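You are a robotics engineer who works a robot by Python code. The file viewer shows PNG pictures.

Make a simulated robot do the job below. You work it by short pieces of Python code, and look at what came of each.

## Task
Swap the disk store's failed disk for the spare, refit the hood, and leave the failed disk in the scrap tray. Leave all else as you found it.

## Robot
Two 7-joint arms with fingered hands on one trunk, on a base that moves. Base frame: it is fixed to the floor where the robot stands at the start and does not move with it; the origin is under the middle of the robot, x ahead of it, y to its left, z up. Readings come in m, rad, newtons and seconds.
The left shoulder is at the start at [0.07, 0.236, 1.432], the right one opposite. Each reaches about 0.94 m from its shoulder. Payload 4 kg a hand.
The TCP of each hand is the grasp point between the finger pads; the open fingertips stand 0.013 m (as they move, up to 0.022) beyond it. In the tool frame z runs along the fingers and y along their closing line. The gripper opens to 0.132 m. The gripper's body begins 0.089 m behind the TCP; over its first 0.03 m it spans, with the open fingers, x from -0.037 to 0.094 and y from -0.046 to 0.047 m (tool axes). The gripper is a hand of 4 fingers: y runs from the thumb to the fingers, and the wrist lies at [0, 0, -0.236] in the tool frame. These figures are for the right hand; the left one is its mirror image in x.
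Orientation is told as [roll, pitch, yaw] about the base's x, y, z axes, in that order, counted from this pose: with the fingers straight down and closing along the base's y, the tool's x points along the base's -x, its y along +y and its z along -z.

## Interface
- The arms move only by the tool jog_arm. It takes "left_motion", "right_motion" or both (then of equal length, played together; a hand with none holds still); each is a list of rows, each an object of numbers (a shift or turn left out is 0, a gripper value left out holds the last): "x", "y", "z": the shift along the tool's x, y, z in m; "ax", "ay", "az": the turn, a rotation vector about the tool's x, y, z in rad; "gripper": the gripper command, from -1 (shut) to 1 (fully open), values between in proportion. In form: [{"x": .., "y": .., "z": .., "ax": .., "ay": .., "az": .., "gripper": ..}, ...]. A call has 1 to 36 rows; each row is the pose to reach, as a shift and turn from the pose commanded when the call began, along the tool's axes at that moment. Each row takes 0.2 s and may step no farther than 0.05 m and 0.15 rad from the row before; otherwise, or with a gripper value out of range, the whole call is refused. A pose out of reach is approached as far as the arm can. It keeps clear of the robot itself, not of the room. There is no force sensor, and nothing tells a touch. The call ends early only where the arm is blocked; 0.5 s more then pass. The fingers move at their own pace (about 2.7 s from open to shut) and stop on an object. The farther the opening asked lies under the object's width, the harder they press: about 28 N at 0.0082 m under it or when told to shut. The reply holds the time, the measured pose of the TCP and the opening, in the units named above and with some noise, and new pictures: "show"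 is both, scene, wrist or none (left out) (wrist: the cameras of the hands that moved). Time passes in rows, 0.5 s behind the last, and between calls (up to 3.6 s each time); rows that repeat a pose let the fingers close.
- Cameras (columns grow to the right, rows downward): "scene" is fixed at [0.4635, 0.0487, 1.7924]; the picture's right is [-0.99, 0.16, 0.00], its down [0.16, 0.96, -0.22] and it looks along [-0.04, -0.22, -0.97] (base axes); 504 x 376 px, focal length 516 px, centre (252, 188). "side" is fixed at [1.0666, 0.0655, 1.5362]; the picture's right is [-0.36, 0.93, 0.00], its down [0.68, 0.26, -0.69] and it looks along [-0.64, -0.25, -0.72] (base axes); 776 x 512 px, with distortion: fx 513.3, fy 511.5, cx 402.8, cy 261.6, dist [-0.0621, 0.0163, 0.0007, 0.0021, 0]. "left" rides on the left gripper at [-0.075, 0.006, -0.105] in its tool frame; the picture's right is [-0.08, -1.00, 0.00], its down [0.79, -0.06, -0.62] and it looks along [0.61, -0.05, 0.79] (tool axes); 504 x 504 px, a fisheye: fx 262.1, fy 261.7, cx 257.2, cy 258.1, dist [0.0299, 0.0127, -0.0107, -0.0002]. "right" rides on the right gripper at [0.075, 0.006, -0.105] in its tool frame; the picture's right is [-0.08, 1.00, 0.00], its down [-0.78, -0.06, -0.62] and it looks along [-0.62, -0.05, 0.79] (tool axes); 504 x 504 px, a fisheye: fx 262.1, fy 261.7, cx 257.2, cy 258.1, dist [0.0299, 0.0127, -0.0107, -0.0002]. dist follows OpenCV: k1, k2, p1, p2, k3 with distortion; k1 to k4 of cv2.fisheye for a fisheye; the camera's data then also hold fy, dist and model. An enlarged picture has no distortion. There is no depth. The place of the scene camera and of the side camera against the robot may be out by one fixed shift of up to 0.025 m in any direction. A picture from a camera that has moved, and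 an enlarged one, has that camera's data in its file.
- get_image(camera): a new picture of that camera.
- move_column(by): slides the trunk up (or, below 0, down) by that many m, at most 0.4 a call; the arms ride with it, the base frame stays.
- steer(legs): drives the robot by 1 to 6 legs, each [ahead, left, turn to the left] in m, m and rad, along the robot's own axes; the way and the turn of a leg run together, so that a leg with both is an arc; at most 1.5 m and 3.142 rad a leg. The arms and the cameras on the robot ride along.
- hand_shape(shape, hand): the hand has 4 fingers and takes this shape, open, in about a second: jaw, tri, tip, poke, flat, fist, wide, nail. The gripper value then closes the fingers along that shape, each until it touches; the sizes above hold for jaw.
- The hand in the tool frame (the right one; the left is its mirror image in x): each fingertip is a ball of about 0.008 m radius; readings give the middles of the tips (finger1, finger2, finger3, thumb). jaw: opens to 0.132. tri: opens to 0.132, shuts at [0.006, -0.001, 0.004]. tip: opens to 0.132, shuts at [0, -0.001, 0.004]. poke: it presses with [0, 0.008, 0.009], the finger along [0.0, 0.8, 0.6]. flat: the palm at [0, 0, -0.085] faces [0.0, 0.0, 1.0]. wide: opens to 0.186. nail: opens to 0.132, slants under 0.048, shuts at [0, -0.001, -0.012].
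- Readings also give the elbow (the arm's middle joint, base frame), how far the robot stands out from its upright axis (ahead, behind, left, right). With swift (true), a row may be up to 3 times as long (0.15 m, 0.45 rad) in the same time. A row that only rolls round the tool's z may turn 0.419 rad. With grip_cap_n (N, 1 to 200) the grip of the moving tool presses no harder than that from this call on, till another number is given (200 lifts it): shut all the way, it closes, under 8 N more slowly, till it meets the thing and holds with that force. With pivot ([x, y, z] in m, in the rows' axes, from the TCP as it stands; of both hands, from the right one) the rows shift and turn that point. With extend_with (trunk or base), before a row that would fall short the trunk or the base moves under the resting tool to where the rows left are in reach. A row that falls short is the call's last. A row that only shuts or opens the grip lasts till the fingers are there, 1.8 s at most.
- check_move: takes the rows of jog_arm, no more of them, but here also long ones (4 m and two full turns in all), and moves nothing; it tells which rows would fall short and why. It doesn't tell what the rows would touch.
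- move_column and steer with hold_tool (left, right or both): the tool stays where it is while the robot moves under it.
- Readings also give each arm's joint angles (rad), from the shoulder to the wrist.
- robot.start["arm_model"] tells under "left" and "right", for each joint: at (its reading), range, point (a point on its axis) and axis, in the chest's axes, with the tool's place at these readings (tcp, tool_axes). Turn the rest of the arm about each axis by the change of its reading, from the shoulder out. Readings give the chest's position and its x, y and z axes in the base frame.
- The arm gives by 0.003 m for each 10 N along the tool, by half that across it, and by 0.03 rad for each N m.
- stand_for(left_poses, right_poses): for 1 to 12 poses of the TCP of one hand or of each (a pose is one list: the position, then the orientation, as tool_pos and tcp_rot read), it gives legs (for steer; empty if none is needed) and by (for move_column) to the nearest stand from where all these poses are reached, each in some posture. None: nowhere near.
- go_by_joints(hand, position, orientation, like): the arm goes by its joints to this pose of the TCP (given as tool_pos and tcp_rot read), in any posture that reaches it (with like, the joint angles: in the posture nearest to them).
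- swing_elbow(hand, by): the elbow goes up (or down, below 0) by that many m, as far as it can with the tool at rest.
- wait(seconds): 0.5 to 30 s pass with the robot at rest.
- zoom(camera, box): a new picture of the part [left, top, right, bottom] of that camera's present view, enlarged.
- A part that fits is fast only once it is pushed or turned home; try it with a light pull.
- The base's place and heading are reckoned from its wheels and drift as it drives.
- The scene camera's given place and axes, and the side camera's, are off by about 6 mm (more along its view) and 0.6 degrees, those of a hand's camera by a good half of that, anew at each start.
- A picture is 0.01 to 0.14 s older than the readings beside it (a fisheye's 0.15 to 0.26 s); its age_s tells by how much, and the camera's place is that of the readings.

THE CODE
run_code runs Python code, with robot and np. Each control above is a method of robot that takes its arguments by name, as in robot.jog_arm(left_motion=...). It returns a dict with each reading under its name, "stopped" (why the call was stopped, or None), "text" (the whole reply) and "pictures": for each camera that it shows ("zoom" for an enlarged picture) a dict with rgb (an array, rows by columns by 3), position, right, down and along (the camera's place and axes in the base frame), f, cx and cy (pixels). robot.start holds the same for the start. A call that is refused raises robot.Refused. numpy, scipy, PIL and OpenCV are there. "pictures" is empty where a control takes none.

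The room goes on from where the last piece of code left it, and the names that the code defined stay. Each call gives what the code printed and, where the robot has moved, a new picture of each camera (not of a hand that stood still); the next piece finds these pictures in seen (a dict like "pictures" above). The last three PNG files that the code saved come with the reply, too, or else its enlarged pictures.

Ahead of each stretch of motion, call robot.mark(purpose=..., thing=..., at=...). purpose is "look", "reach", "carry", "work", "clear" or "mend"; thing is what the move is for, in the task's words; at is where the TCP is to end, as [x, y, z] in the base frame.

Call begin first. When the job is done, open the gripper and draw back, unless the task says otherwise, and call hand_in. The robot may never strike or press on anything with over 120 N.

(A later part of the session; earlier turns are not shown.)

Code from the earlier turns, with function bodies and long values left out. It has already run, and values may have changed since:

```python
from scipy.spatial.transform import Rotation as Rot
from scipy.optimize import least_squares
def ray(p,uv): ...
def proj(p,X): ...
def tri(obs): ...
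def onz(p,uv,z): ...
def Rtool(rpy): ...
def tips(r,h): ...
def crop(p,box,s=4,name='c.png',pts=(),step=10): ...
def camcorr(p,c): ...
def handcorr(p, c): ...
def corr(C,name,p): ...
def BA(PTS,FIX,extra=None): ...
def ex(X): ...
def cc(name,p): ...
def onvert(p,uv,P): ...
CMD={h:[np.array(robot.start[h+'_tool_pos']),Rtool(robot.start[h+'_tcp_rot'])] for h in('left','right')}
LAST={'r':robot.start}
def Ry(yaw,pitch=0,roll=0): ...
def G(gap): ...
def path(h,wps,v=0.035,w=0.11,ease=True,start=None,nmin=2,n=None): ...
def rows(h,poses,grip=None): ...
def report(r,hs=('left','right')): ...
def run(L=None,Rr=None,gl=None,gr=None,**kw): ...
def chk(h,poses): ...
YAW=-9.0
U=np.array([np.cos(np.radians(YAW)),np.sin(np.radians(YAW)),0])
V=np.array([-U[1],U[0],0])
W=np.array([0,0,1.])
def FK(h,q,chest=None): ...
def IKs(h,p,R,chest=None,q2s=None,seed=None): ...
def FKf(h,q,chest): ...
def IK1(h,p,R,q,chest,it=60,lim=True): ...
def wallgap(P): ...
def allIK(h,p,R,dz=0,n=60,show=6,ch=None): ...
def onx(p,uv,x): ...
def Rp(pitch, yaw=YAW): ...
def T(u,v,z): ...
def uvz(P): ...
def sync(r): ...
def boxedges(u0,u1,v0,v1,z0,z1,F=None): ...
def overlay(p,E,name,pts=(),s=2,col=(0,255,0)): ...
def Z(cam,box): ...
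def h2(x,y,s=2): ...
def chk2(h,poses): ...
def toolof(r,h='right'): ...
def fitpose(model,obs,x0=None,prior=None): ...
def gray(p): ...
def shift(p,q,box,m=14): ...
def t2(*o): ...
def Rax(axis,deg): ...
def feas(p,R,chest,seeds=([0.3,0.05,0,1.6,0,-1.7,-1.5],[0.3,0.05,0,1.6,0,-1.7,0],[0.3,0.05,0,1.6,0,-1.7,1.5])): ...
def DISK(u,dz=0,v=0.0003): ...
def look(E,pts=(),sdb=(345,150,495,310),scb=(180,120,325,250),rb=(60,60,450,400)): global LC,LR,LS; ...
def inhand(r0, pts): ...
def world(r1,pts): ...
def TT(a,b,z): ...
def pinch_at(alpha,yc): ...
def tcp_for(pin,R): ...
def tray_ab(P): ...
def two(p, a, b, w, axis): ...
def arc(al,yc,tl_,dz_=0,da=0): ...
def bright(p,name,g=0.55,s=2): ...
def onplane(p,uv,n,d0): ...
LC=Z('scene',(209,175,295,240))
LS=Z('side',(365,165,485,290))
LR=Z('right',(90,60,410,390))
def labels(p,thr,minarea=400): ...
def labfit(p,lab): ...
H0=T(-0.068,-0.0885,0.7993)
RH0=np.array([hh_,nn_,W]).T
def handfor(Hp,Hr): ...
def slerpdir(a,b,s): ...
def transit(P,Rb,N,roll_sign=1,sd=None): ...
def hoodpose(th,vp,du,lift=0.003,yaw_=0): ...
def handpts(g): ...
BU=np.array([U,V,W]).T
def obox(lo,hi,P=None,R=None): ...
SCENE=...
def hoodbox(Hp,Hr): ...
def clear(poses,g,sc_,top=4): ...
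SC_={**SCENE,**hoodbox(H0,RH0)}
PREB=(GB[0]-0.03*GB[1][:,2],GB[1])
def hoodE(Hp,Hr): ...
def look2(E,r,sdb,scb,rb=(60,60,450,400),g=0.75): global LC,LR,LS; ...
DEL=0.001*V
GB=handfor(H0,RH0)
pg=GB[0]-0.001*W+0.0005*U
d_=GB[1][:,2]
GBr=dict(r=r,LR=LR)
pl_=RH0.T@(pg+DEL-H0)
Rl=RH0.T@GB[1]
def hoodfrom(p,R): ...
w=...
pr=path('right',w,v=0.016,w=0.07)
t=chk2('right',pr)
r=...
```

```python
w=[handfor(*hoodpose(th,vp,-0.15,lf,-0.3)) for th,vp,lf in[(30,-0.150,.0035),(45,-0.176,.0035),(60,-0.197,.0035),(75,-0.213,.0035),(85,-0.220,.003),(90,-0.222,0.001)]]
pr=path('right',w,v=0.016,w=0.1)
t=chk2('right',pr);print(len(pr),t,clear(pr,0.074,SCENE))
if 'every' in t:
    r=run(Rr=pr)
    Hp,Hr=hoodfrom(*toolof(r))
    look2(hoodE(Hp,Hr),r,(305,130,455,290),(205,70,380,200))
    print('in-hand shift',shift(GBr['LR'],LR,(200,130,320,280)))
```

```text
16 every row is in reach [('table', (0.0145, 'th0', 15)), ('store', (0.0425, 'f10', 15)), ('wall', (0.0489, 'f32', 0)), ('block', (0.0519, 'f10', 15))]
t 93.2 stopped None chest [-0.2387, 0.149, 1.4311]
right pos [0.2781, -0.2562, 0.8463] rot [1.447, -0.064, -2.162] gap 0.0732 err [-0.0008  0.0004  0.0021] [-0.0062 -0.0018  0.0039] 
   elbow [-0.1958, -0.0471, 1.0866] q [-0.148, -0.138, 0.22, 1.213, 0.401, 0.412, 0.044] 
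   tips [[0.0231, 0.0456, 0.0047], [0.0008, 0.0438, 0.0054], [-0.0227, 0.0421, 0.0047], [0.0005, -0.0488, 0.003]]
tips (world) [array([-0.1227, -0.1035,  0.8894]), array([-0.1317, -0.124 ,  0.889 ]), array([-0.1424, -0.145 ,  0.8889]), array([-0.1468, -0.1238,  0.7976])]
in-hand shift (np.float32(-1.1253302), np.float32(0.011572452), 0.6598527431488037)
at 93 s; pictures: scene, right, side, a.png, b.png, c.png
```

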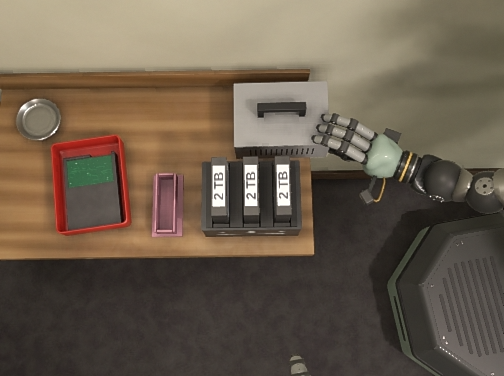

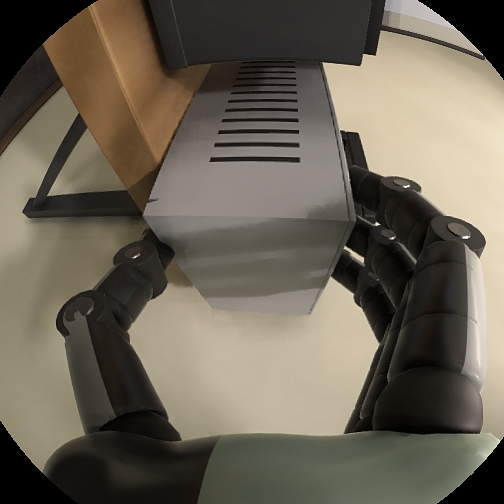

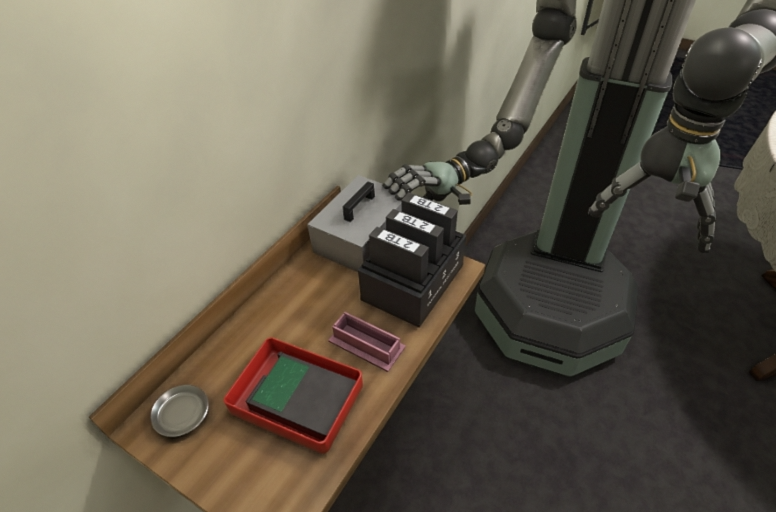

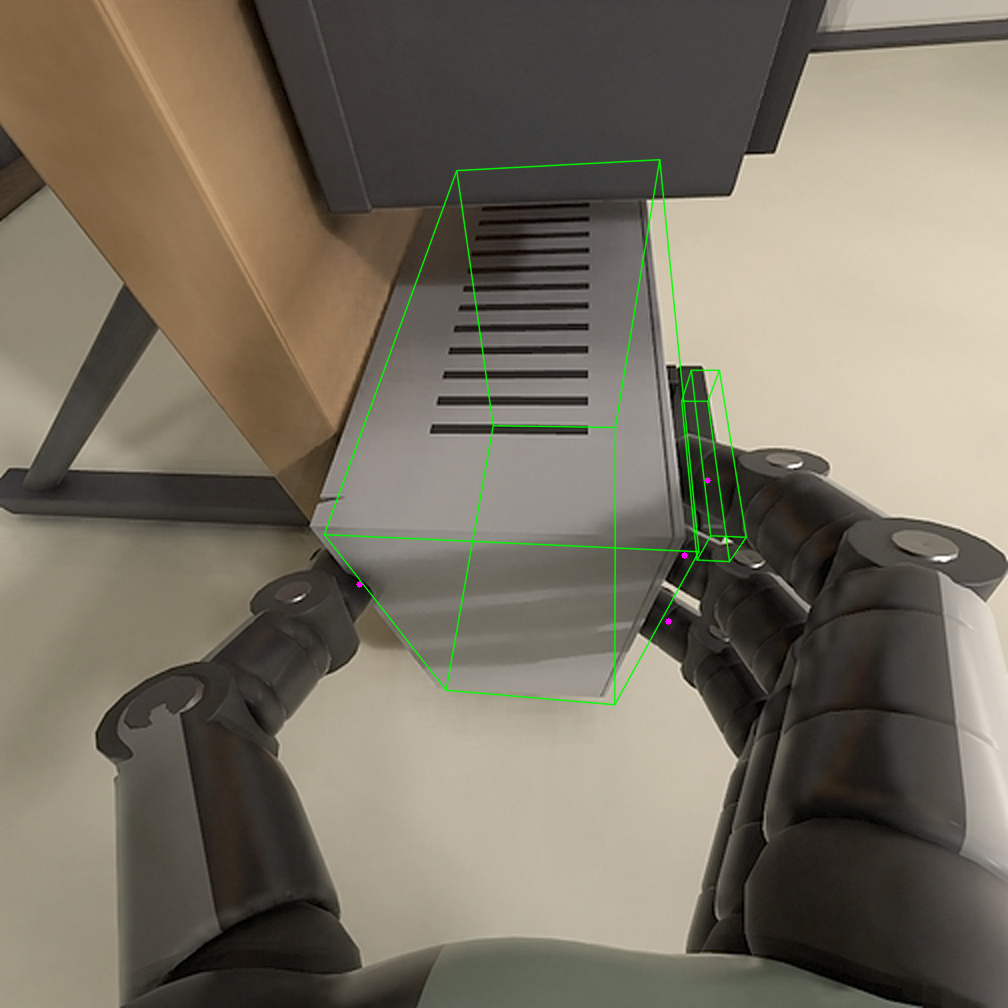

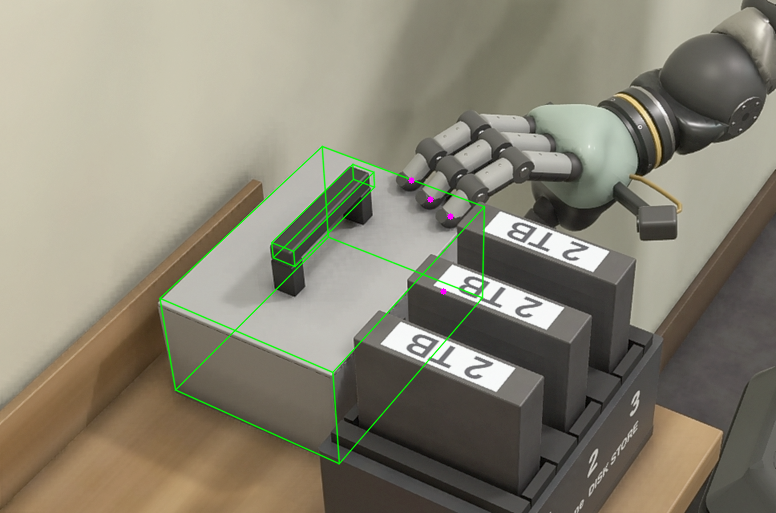

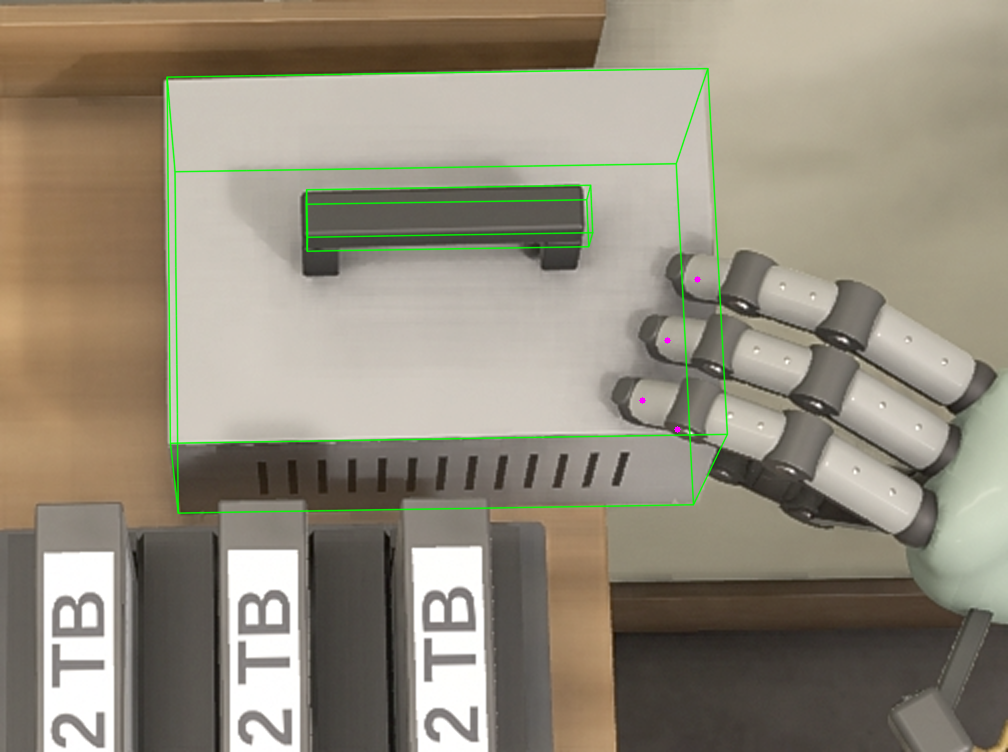

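```python
p0,R0_=CMD['right'][0].copy(),CMD['right'][1].copy()
robot.mark(purpose='clear',thing='hood',at=[float(v) for v in p0-0.05*R0_[:,2]+0.01*W])
pr=[(p0-0.002*W,R0_),(p0-0.002*W,R0_),(p0-0.001*W,R0_),(p0-0.006*R0_[:,2],R0_),(p0-0.02*R0_[:,2],R0_),(p0-0.038*R0_[:,2]+0.002*W,R0_),(p0-0.05*R0_[:,2]+0.008*W,R0_)]
r=run(Rr=pr,gr=G(0.104))
HS=Z('side',(300,170,410,275));HC=Z('scene',(225,72,340,165))
bright(HS,'b.png',g=0.8);bright(HC,'c.png',g=0.8)
```

```text
t 95.0 stopped None chest [-0.2406, 0.1483, 1.4302]
right pos [0.2398, -0.2282, 0.8579] rot [1.444, -0.062, -2.162] gap 0.1034 err [ 0.0018  0.0003 -0.0007] [-0.0029 -0.0004  0.0037] 
   elbow [-0.2388, -0.0326, 1.0927] q [-0.283, -0.166, 0.134, 1.358, 0.469, 0.394, 0.054] 
   tips [[0.0229, 0.0605, 0.0042], [0.0005, 0.0595, 0.0047], [-0.0224, 0.0591, 0.0065], [0.0, -0.0611, 0.0038]]
at 95 s; pictures: scene, right, side, b.png, c.png
```

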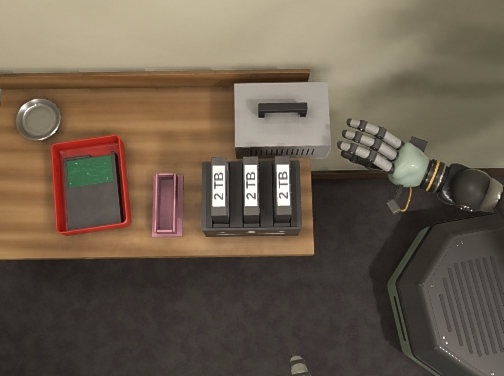

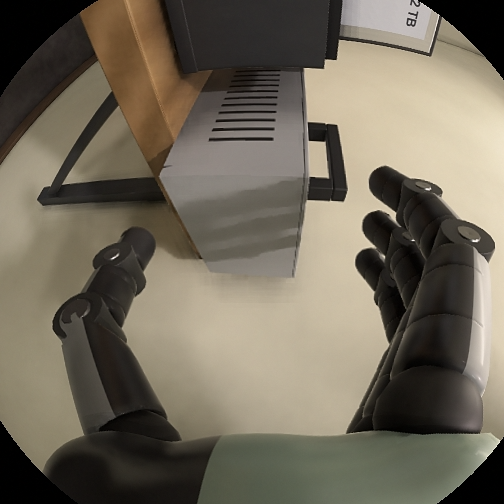

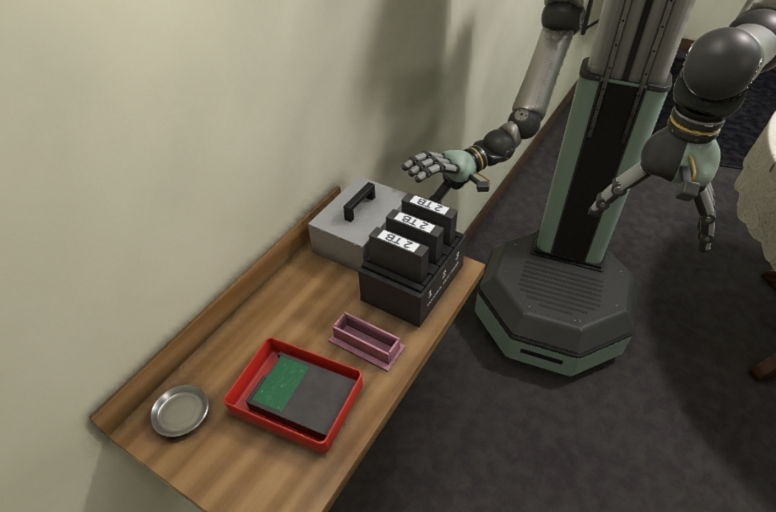

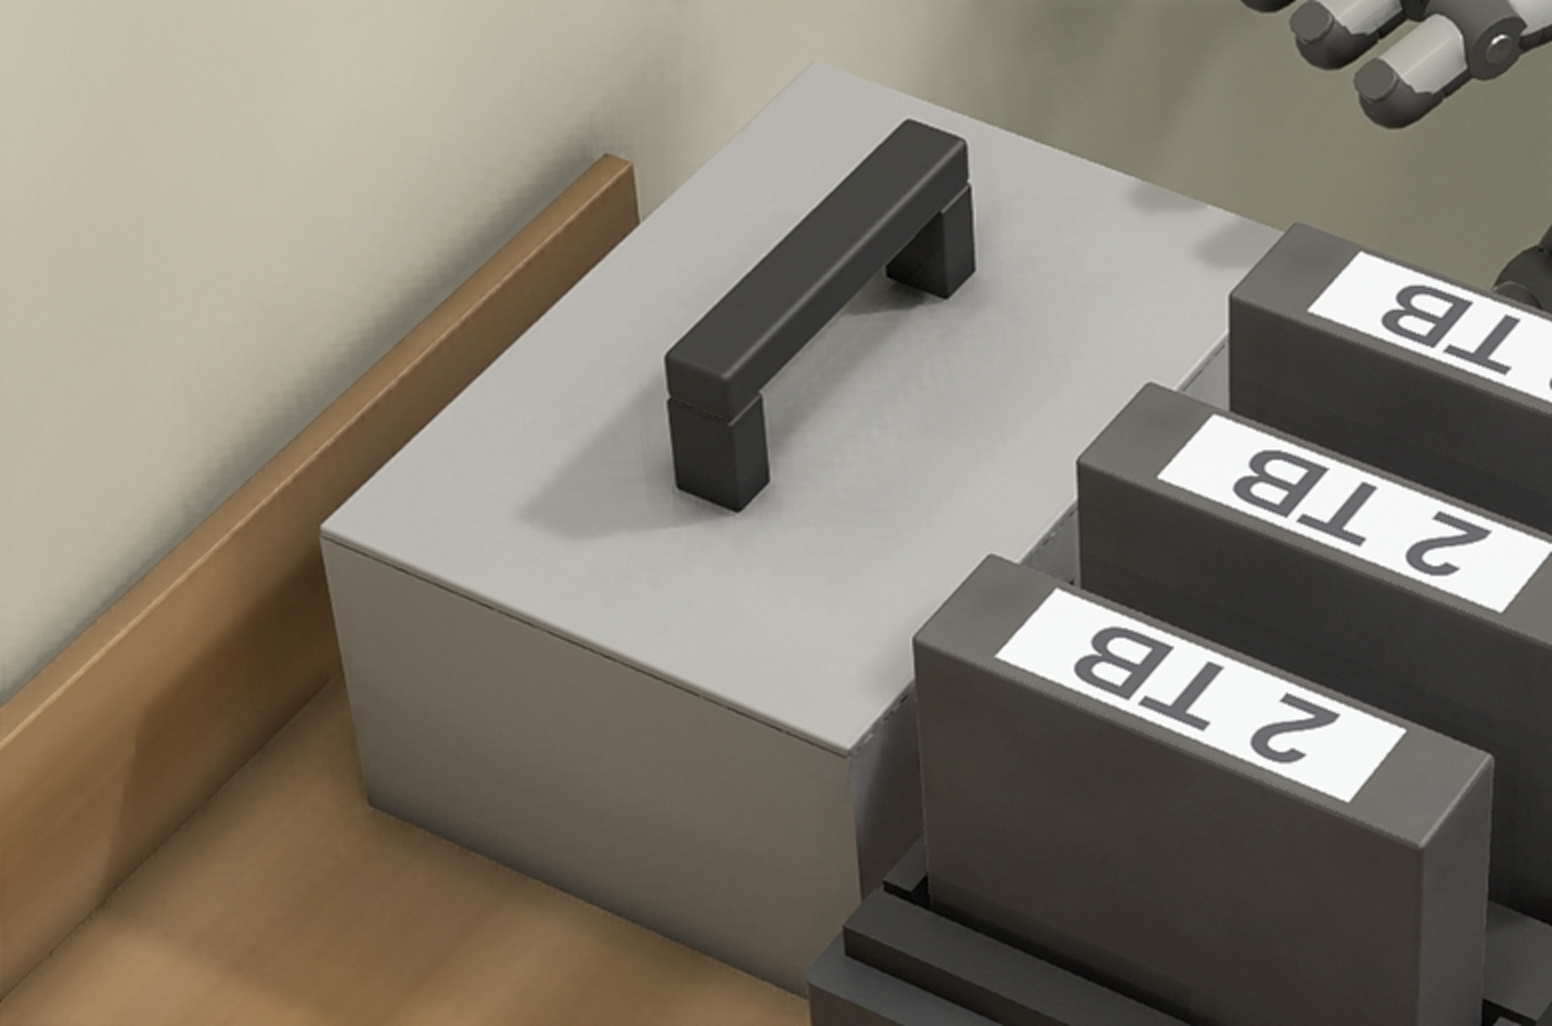

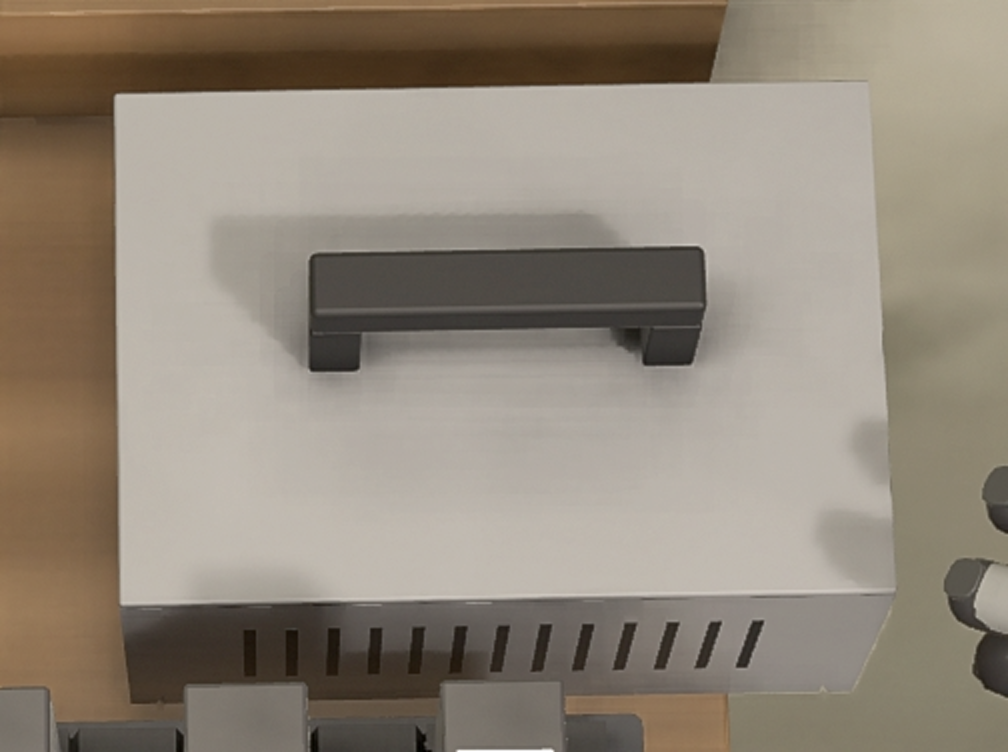

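```python
hs=cc('side',HS);hc_=cc('scene',HC)
c1=t2((hs,h2(320,528)),(hc_,h2(114,94)));c2=t2((hs,h2(817,61)),(hc_,h2(868,81)));c4=t2((hs,h2(849,752)),(hc_,h2(121,604)))
print(c1,c2,c4)
zt=0.8793
K=[uvz(onz(hc_,h2(*uv),zt)) for uv in[(114,94),(868,81),(895,590),(121,604)]];print(K)
hcn=np.mean(K,axis=0);e=(K[0]-K[1])+(K[3]-K[2]);hyaw=np.degrees(np.arctan2(e[1],e[0]));print(hcn,hyaw)
print('posts',[uvz(onz(hc_,h2(*uv),zt)) for uv in[(309,371),(359,370),(642,365),(693,364)]])
print('bar',t2((hs,h2(729,420)),(hc_,h2(310,333))),t2((hs,h2(728,377)),(hc_,h2(310,314))),t2((hs,h2(738,511)),(hc_,h2(309,371))))
def hoodU(c,yw=0):
    R_=Rax(W,YAW+yw)@Rax([1,0,0],-90);return T(*c)-R_@np.array([0.09,-0.08,0.06375]),R_
HU=hoodU([hcn[0],hcn[1],zt],hyaw)
RJ=Rp(0,YAW+hyaw-180)
ZT=zt+0.0195   # height of the tip centres
PJ=T(hcn[0],hcn[1],ZT+0.004)-DEL+0.001*RJ[:,1]
preJ=PJ+0.028*W
pr,ro=transit([T(-0.175,-0.125,0.93),T(-0.115,-0.148,0.965),preJ+0.012*W-0.01*U,preJ],RJ,19,sd=[0,0.35,0.7,0.92,1]);print(ro)
SC_={**SCENE,**hoodbox(*HU)}
gs=np.maximum(0.042,0.104-0.0098*np.arange(len(pr)))
print(clear(pr,gs,SC_,6))
LIFT=[(PJ+0.03*U+0.07*W,RJ),(PJ+0.058*U+0.015*V+0.15*W,RJ),(T(0,-0.11,PJ[2]+0.178),RJ),(T(0,0,PJ[2]+0.18),RJ),(T(0,0,PJ[2]+0.087),RJ)]
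print(chk2('right',pr+[(PJ,RJ)]+LIFT))
```

```text
(array([ 0.0289, -0.2227,  0.8792]), [0.0002, 0.0002]) (array([-0.1505, -0.2214,  0.8807]), [0.0001, 0.0001]) (array([ 0.0285, -0.0953,  0.8785]), [0.0001, 0.0001])
[array([ 0.0288, -0.2224,  0.8793]), array([-0.1507, -0.2222,  0.8793]), array([-0.1503, -0.0951,  0.8793]), array([ 0.0285, -0.0951,  0.8793])]
[-0.0609 -0.1587  0.8793] -0.02255172869772926
posts [array([-0.0161, -0.1515,  0.8793]), array([-0.0278, -0.1515,  0.8793]), array([-0.0941, -0.1514,  0.8793]), array([-0.106 , -0.1515,  0.8793])]
bar (array([-0.016 , -0.1508,  0.9057]), [0.0003, 0.0003]) (array([-0.016 , -0.1504,  0.9172]), [0.0, 0.0]) (array([-0.016 , -0.1509,  0.8815]), [0.0002, 0.0002])
67.95513665633061
[('handle', (0.0136, 'th0', 18)), ('hood', (0.0272, 'th0', 5)), ('disks', (0.0333, 'th2', 18)), ('wall', (0.0333, 'f32', 17)), ('block', (0.0585, 'th1', 18)), ('store', (0.0611, 'th1', 18))]
every row is in reach
at 95 s; pictures: scene, side
```

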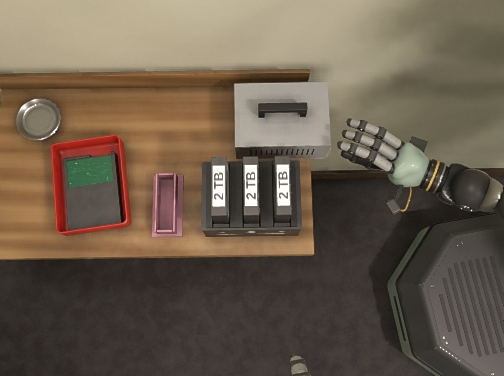

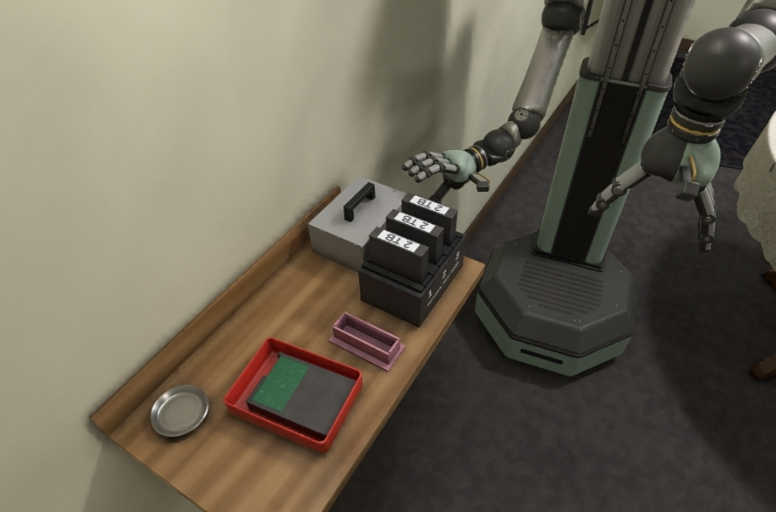

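```python
zt=0.880;HU=hoodU([hcn[0],hcn[1],zt],hyaw)
PJ=T(hcn[0],hcn[1],0.9045)-DEL+0.001*RJ[:,1]
preJ=PJ+0.022*W
pr,ro=transit([T(-0.175,-0.125,0.93),T(-0.115,-0.148,0.965),preJ+0.014*W-0.008*U,preJ],RJ,19,sd=[0,0.35,0.7,0.92,1])
robot.mark(purpose='reach',thing='hood',at=[float(v) for v in PJ])
t=chk2('right',pr);print(t)
if 'every' in t:
    r=run(Rr=pr,gr=G(0.04))
    look2(hoodE(*HU),r,(300,150,420,270),(225,60,345,165),rb=(130,130,390,390))
```

```text
every row is in reach
t 100.0 stopped None chest [-0.2363, 0.1463, 1.4305]
right pos [0.3535, -0.3059, 0.9273] rot [-0.005, 0.001, 2.981] gap 0.0402 err [ 0.0002 -0.0003  0.0008] [ 0.0048 -0.0018 -0.0031] 
   elbow [0.0537, -0.1613, 1.1776] q [0.637, 0.204, 0.143, 0.962, 1.045, -1.662, 0.449] 
   tips [[0.0237, 0.0278, 0.0055], [0.0001, 0.0279, 0.0054], [-0.0243, 0.0279, 0.0047], [-0.0001, -0.0302, 0.0042]]
tips (world) [array([-0.0371, -0.1878,  0.9217]), array([-0.0607, -0.1878,  0.9218]), array([-0.0851, -0.1878,  0.9224]), array([-0.0607, -0.1298,  0.9233])]
at 100 s; pictures: scene, right, side, a.png, b.png, c.png
```

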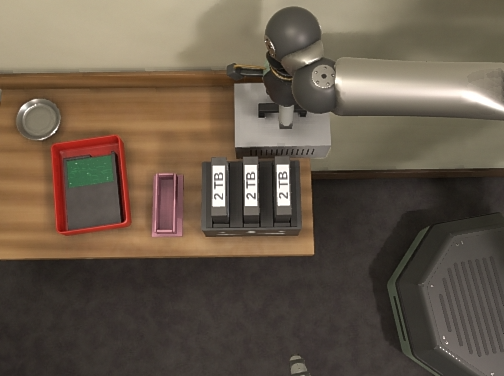

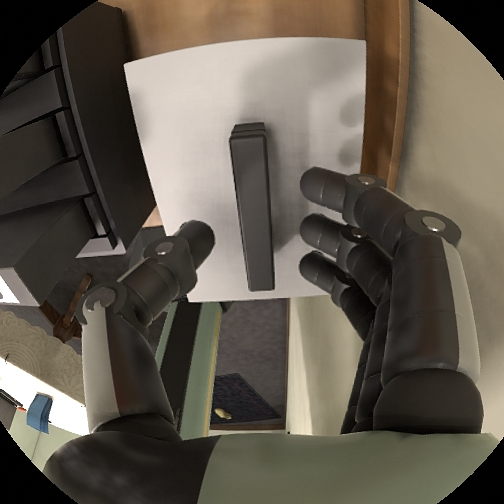

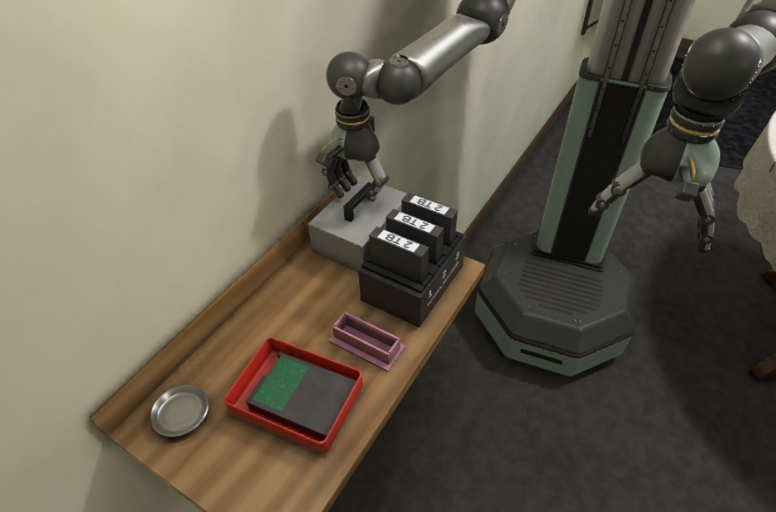

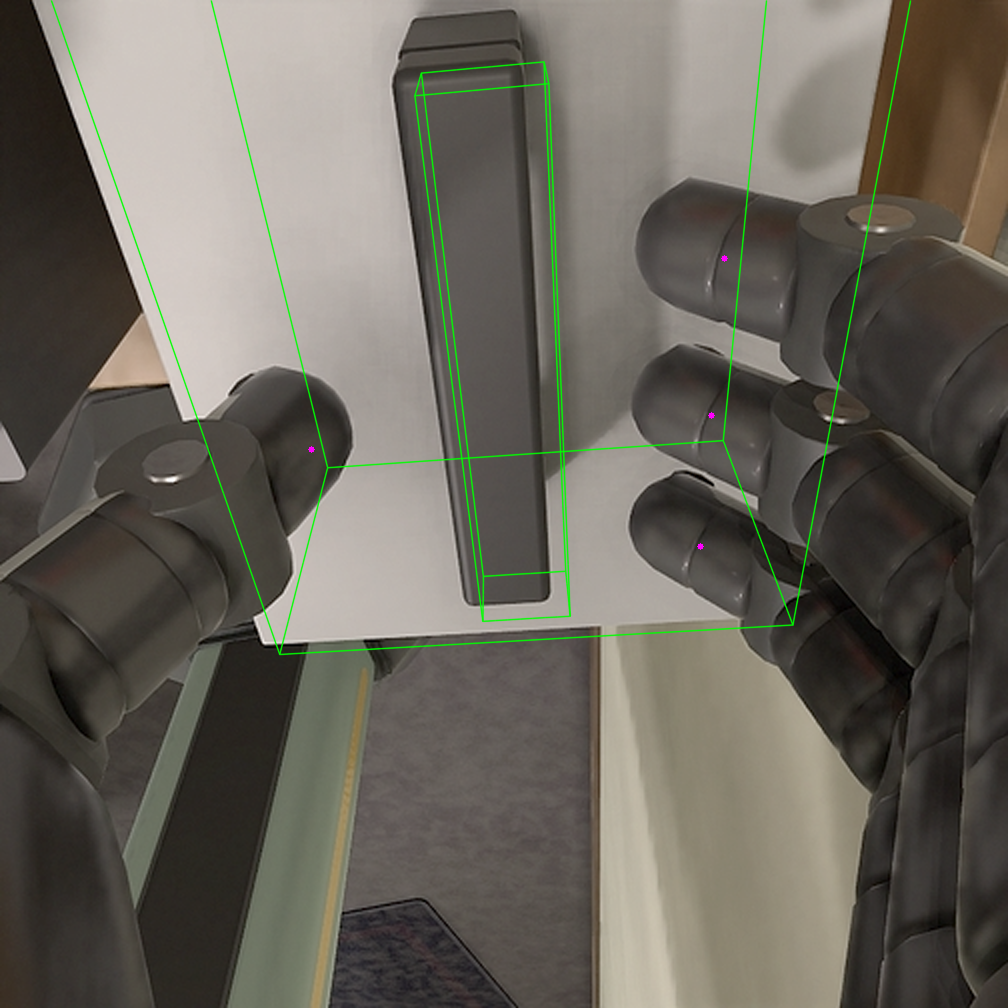

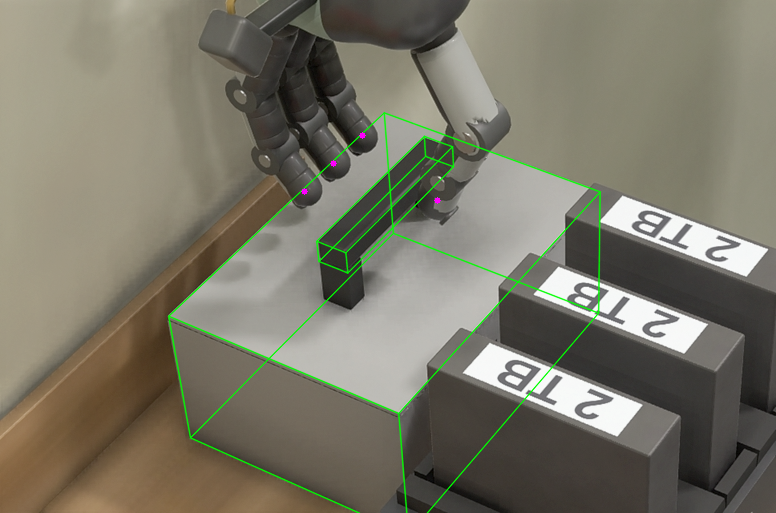

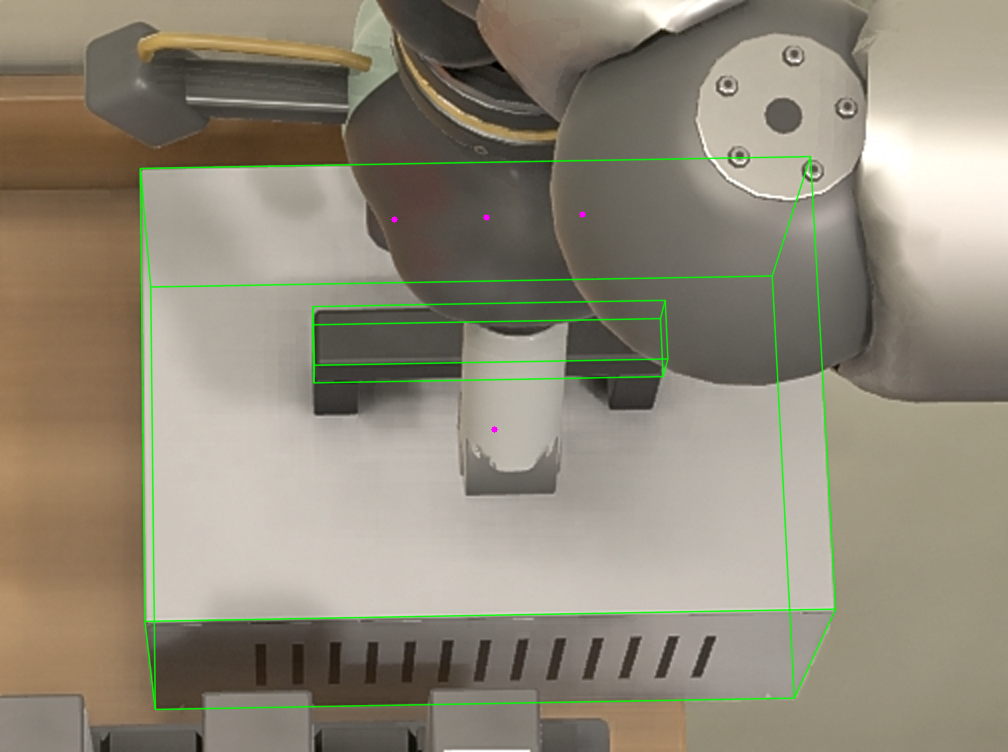

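```python
PJ=PJ-0.0005*W
pr=[(PJ+z*W,RJ) for z in(0.016,0.008,0.002,0,0)]
r=run(Rr=pr,gr=[G(0.04),G(0.036),G(0.032),G(0.03),G(0.003)])
look2(hoodE(*HU),r,(300,150,420,270),(225,60,345,165),rb=(130,110,390,370))
GJ=dict(r=r,LR=LR)
```

```text
t 103.1 stopped None chest [-0.2358, 0.146, 1.4305]
right pos [0.3536, -0.3026, 0.9056] rot [-0.006, 0.001, 2.981] gap 0.004 err [0.0003 0.003  0.0016] [ 0.0058 -0.0019 -0.0031] 
   elbow [0.0545, -0.1504, 1.1777] q [0.644, 0.164, 0.229, 0.913, 0.995, -1.566, 0.454] 
   tips [[0.0225, 0.0065, 0.0032], [-0.0006, 0.0099, 0.0042], [-0.0229, 0.0054, 0.0024], [0.0006, -0.0038, -0.0002]]
tips (world) [array([-0.0386, -0.1633,  0.9024]), array([-0.0617, -0.1666,  0.9013]), array([-0.084 , -0.162 ,  0.9031]), array([-0.0605, -0.1529,  0.9058])]
at 103 s; pictures: scene, right, side, a.png, b.png, c.png
```

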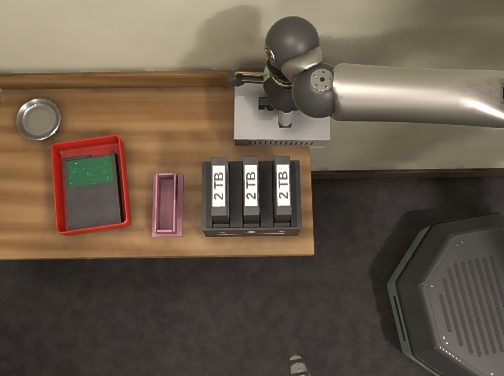

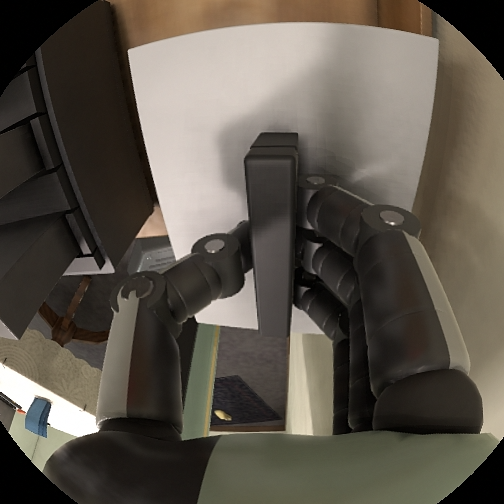

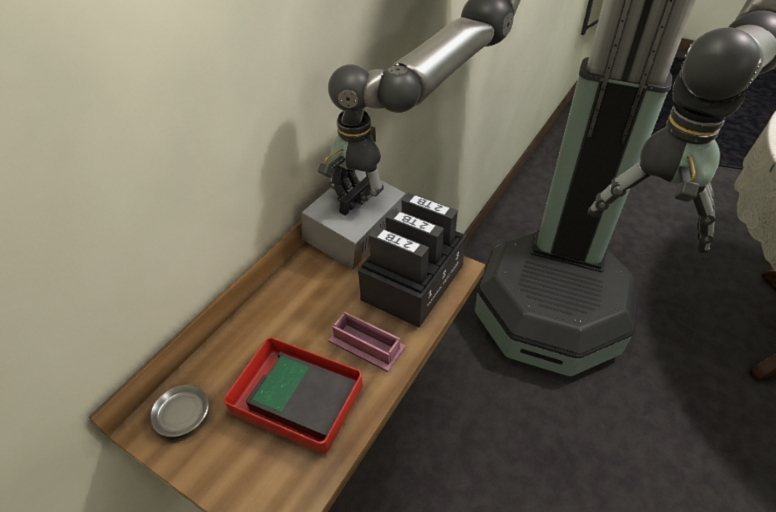

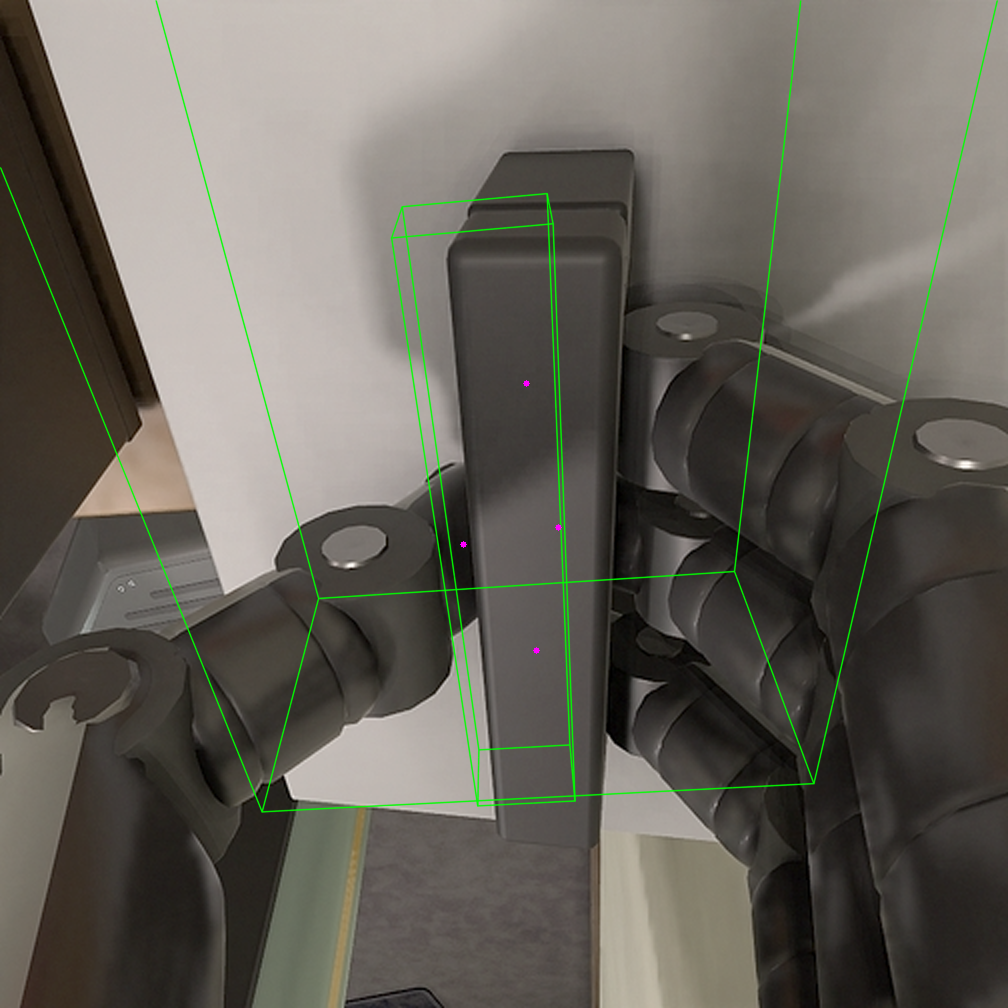

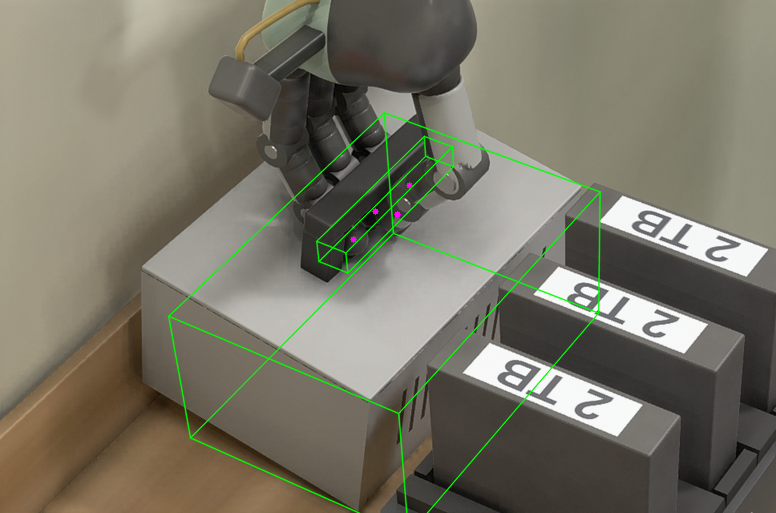

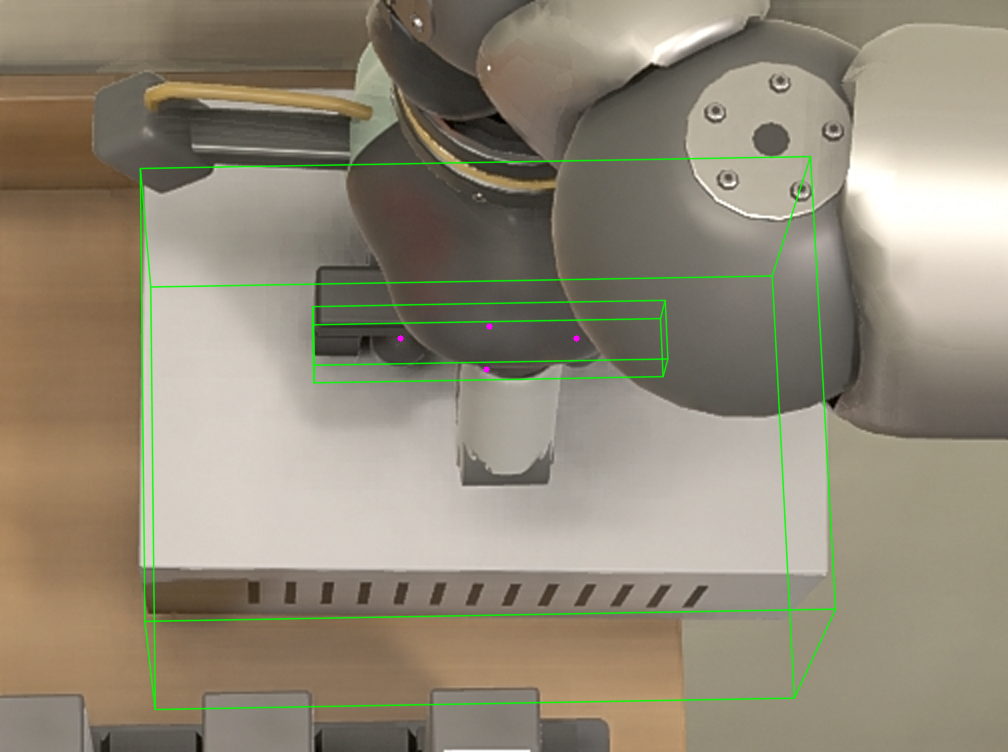

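```python
def fithood(obs,c0):
    """obs: (picture, model point relative to the top plate's centre, uv)"""
    def res(x):
        Rm=Rot.from_rotvec(x[3:]).as_matrix()
        return np.concatenate([proj(p,T(*(x[:3]+Rm@np.array(m))))-uv for p,m,uv in obs])
    s=least_squares(res,np.r_[c0,0,0,0],x_scale=0.01)
    print('top centre',s.x[:3],'rot deg (u,v,z)',np.degrees(s.x[3:]),'res',np.round(s.fun,1))
    return s.x
a_,b_=0.09,0.0637
s_=cc('side',LS);c_=cc('scene',LC)
xh=fithood([(s_,(a_,-b_,0),(141,268)),(s_,(a_,b_,0),(371,398)),(s_,(a_,-b_,-.08),(143,383)),(s_,(a_,b_,-.08),(359,511)),
 (c_,(a_,b_,0),h2(139,569)),(c_,(-a_,b_,0),h2(828,573)),(c_,(a_,b_,-.08),h2(147,613)),(c_,(-a_,b_,-.08),h2(790,617))],[-0.06,-0.165,0.89])
Rm=Rot.from_rotvec(xh[3:]).as_matrix()
print('rim corners',[xh[:3]+Rm@np.array([su*a_,sv*b_,-.08]) for su in(1,-1) for sv in(1,-1)],'bar',xh[:3]+Rm@np.array([0,0,0.03]))
Z('side',(325,160,395,225));Z('right',(190,120,350,350))
```

```text
top centre [-0.0609 -0.1697  0.8924] rot deg (u,v,z) [-9.2516 -0.2368 -1.1928] res [ 1.4 -0.5 -0.5  1.5  1.2 -0.3 -0.3 -0.8 -0.2 -0.7  0.4 -1.6  0.5  1.
 -2.2 -0. ]
rim corners [array([ 0.0306, -0.1216,  0.8038]), array([ 0.0279, -0.2473,  0.8242]), array([-0.1494, -0.1179,  0.8027]), array([-0.152 , -0.2436,  0.8232])] bar [-0.061  -0.1649  0.922 ]
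at 103 s; pictures: 241_zoom.png, 242_zoom.png
```

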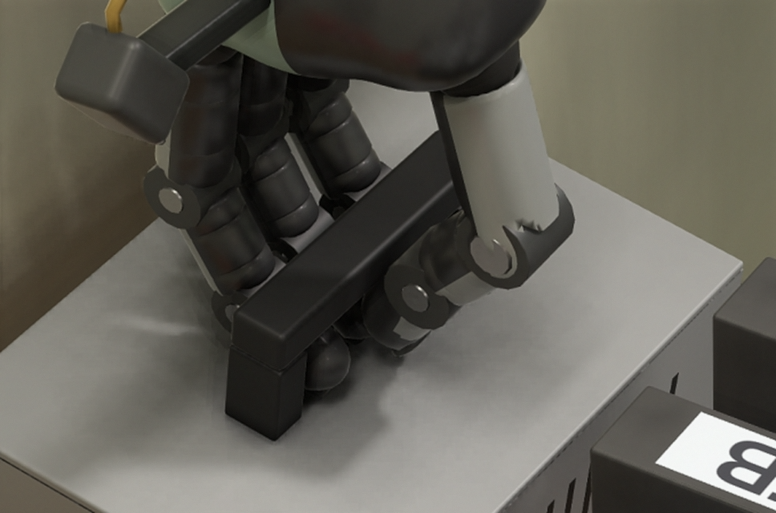

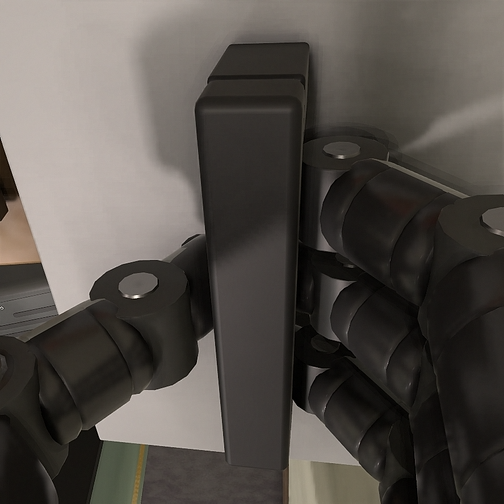

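```python
def hoodHR(x): return T(*x[:3]),BU@Rot.from_rotvec(x[3:]).as_matrix()
def setrel(x,pose):
    global relp,relR
    Hc,HR_=hoodHR(x);relp=HR_.T@(pose[0]-Hc);relR=HR_.T@pose[1]
def handH(u,v,z,ru=0,rv=0,rz=0):
    Hc,HR_=hoodHR(np.r_[u,v,z,np.radians([ru,rv,rz])]);return (Hc+HR_@relp,HR_@relR)
def hoodEE(x):
    Hc,HR_=hoodHR(x);F=lambda a,b,c:Hc+HR_@np.array([a,b,c])
    return boxedges(-.09,.09,-.0637,.0637,-.08,0,F)+boxedges(-.045,.045,-.008,.008,.024,.036,F)
def hoodx(pose):
    HR_=pose[1]@relR.T;return np.r_[uvz(pose[0]-HR_@relp),Rot.from_matrix(BU.T@HR_).as_rotvec()]
setrel(xh,toolof(r))
w=[handH(-0.055,-0.163,0.925,-9.25,-.2,-1.2),handH(-0.025,-0.152,1.0,-9,-.2,-1),handH(-0.004,-0.128,1.058,-7,0,-0.5),handH(0,-0.075,1.064,-3.5),handH(0,0,1.058,0)]
pr=path('right',w,v=0.024,w=0.05)
def hoodclear(poses):
    out=[]
    for ps in poses:
        x=hoodx(ps);Rm=Rot.from_rotvec(x[3:]).as_matrix();m=9
        for t in np.linspace(-1,1,19):
            for P in([t*a_,b_,-.08],[t*a_,-b_,-.08],[a_,t*b_,-.08],[-a_,t*b_,-.08],[t*a_,b_,-.04],[t*a_,b_,0]):
                Q=x[:3]+Rm@np.array(P)
                for k,(o,B,lo,hi) in SCENE.items():
                    if k=='table': continue
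                    d=np.maximum(lo-Q,Q-hi);m=min(m,np.linalg.norm(np.maximum(d,0)) if d.max()>0 else d.max())
        out.append(round(float(m),3))
    return out
print(hoodclear(pr),clear(pr,0.004,SCENE))
SEAT=handH(0,0,0.967)
t=chk2('right',pr+[SEAT]);print(len(pr),t,pr[-1][0],SEAT[0])
```

```text
[0.007, 0.012, 0.02, 0.035, 0.038, 0.042, 0.04, 0.033, 0.022, 0.016, 0.019, 0.019, 0.019, 0.018, 0.021] [('disks', (0.0342, 'th2', 1)), ('wall', (0.0461, 'f12', 0)), ('block', (0.0506, 'th2', 0)), ('store', (0.0544, 'th2', 0))]
15 every row is in reach [ 0.4398 -0.1467  1.0729] [ 0.4398 -0.1467  0.9819]
at 103 s; pictures: scene, side
```

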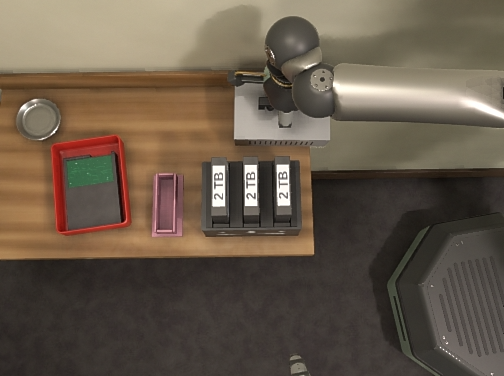

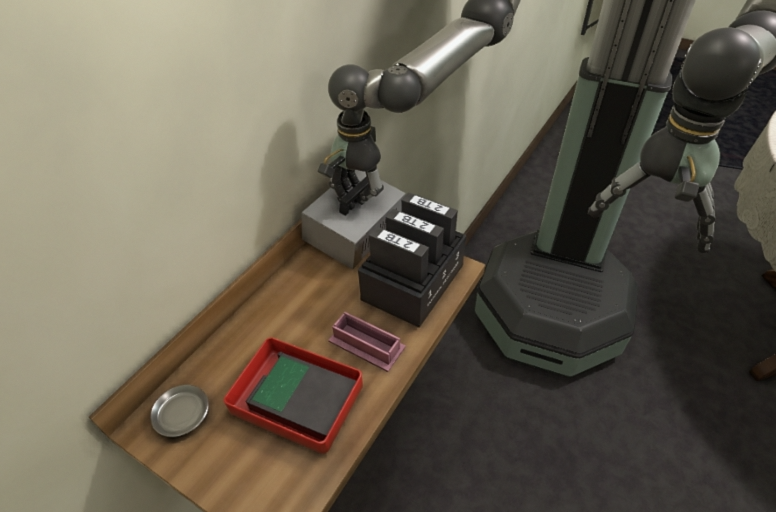

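```python
robot.mark(purpose='carry',thing='hood',at=[float(v) for v in SEAT[0]])
LRj=Z('right',(100,10,450,360))
w=[handH(-0.055,-0.163,0.925,-9.25,-.2,-1.2),handH(-0.025,-0.152,1.0,-9,-.2,-1),handH(-0.004,-0.132,1.064,-7,0,-0.5)]
pr=path('right',w,v=0.024,w=0.05)
print(chk2('right',pr))
r=run(Rr=pr)
LR=Z('right',(100,10,450,360));s1=shift(LRj,LR,(215,165,300,235));print('in-hand shift',s1)
if abs(s1[0])<4 and abs(s1[1])<4 and r['stopped'] is None:
    pr=path('right',[handH(0,-0.075,1.068,-3.5),handH(0,0,1.061,0)],v=0.024,w=0.05)
    print(chk2('right',pr));r=run(Rr=pr)
xp=hoodx(toolof(r));print(xp[:3],np.degrees(xp[3:]))
look2(hoodEE(xp),r,(340,120,490,320),(180,105,325,245),rb=(100,10,450,360))
print('in-hand shift',shift(LRj,LR,(215,165,300,235)))
```

```text
every row is in reach
t 106.2 stopped None chest [-0.2361, 0.1466, 1.4293]
right pos [0.4147, -0.2721, 1.0814] rot [-0.041, -0.003, 2.991] gap 0.0022 err [-0.0009  0.0026  0.0038] [-0.0044  0.0001 -0.0019] 
   elbow [0.0918, -0.1948, 1.2309] q [0.836, 0.321, -0.115, 1.052, 0.84, -2.035, 0.773] 
   tips [[0.0235, 0.0106, 0.0064], [0.0, 0.0096, 0.006], [-0.0222, 0.0104, 0.0065], [0.0, -0.0109, 0.0044]]
in-hand shift (np.float32(-12.765131), 14, 0.3497350513935089)
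[-0.0053 -0.1296  1.0678] [-7.2477 -0.0303 -0.6081]
tips (world) [array([ 0.018 , -0.1272,  1.0745]), array([-0.0055, -0.1264,  1.075 ]), array([-0.0277, -0.1273,  1.0745]), array([-0.0056, -0.1059,  1.0775])]
in-hand shift (np.float32(-12.586658), 14, 0.3484030067920685)
at 106 s; pictures: scene, right, side, a.png, b.png, c.png
```

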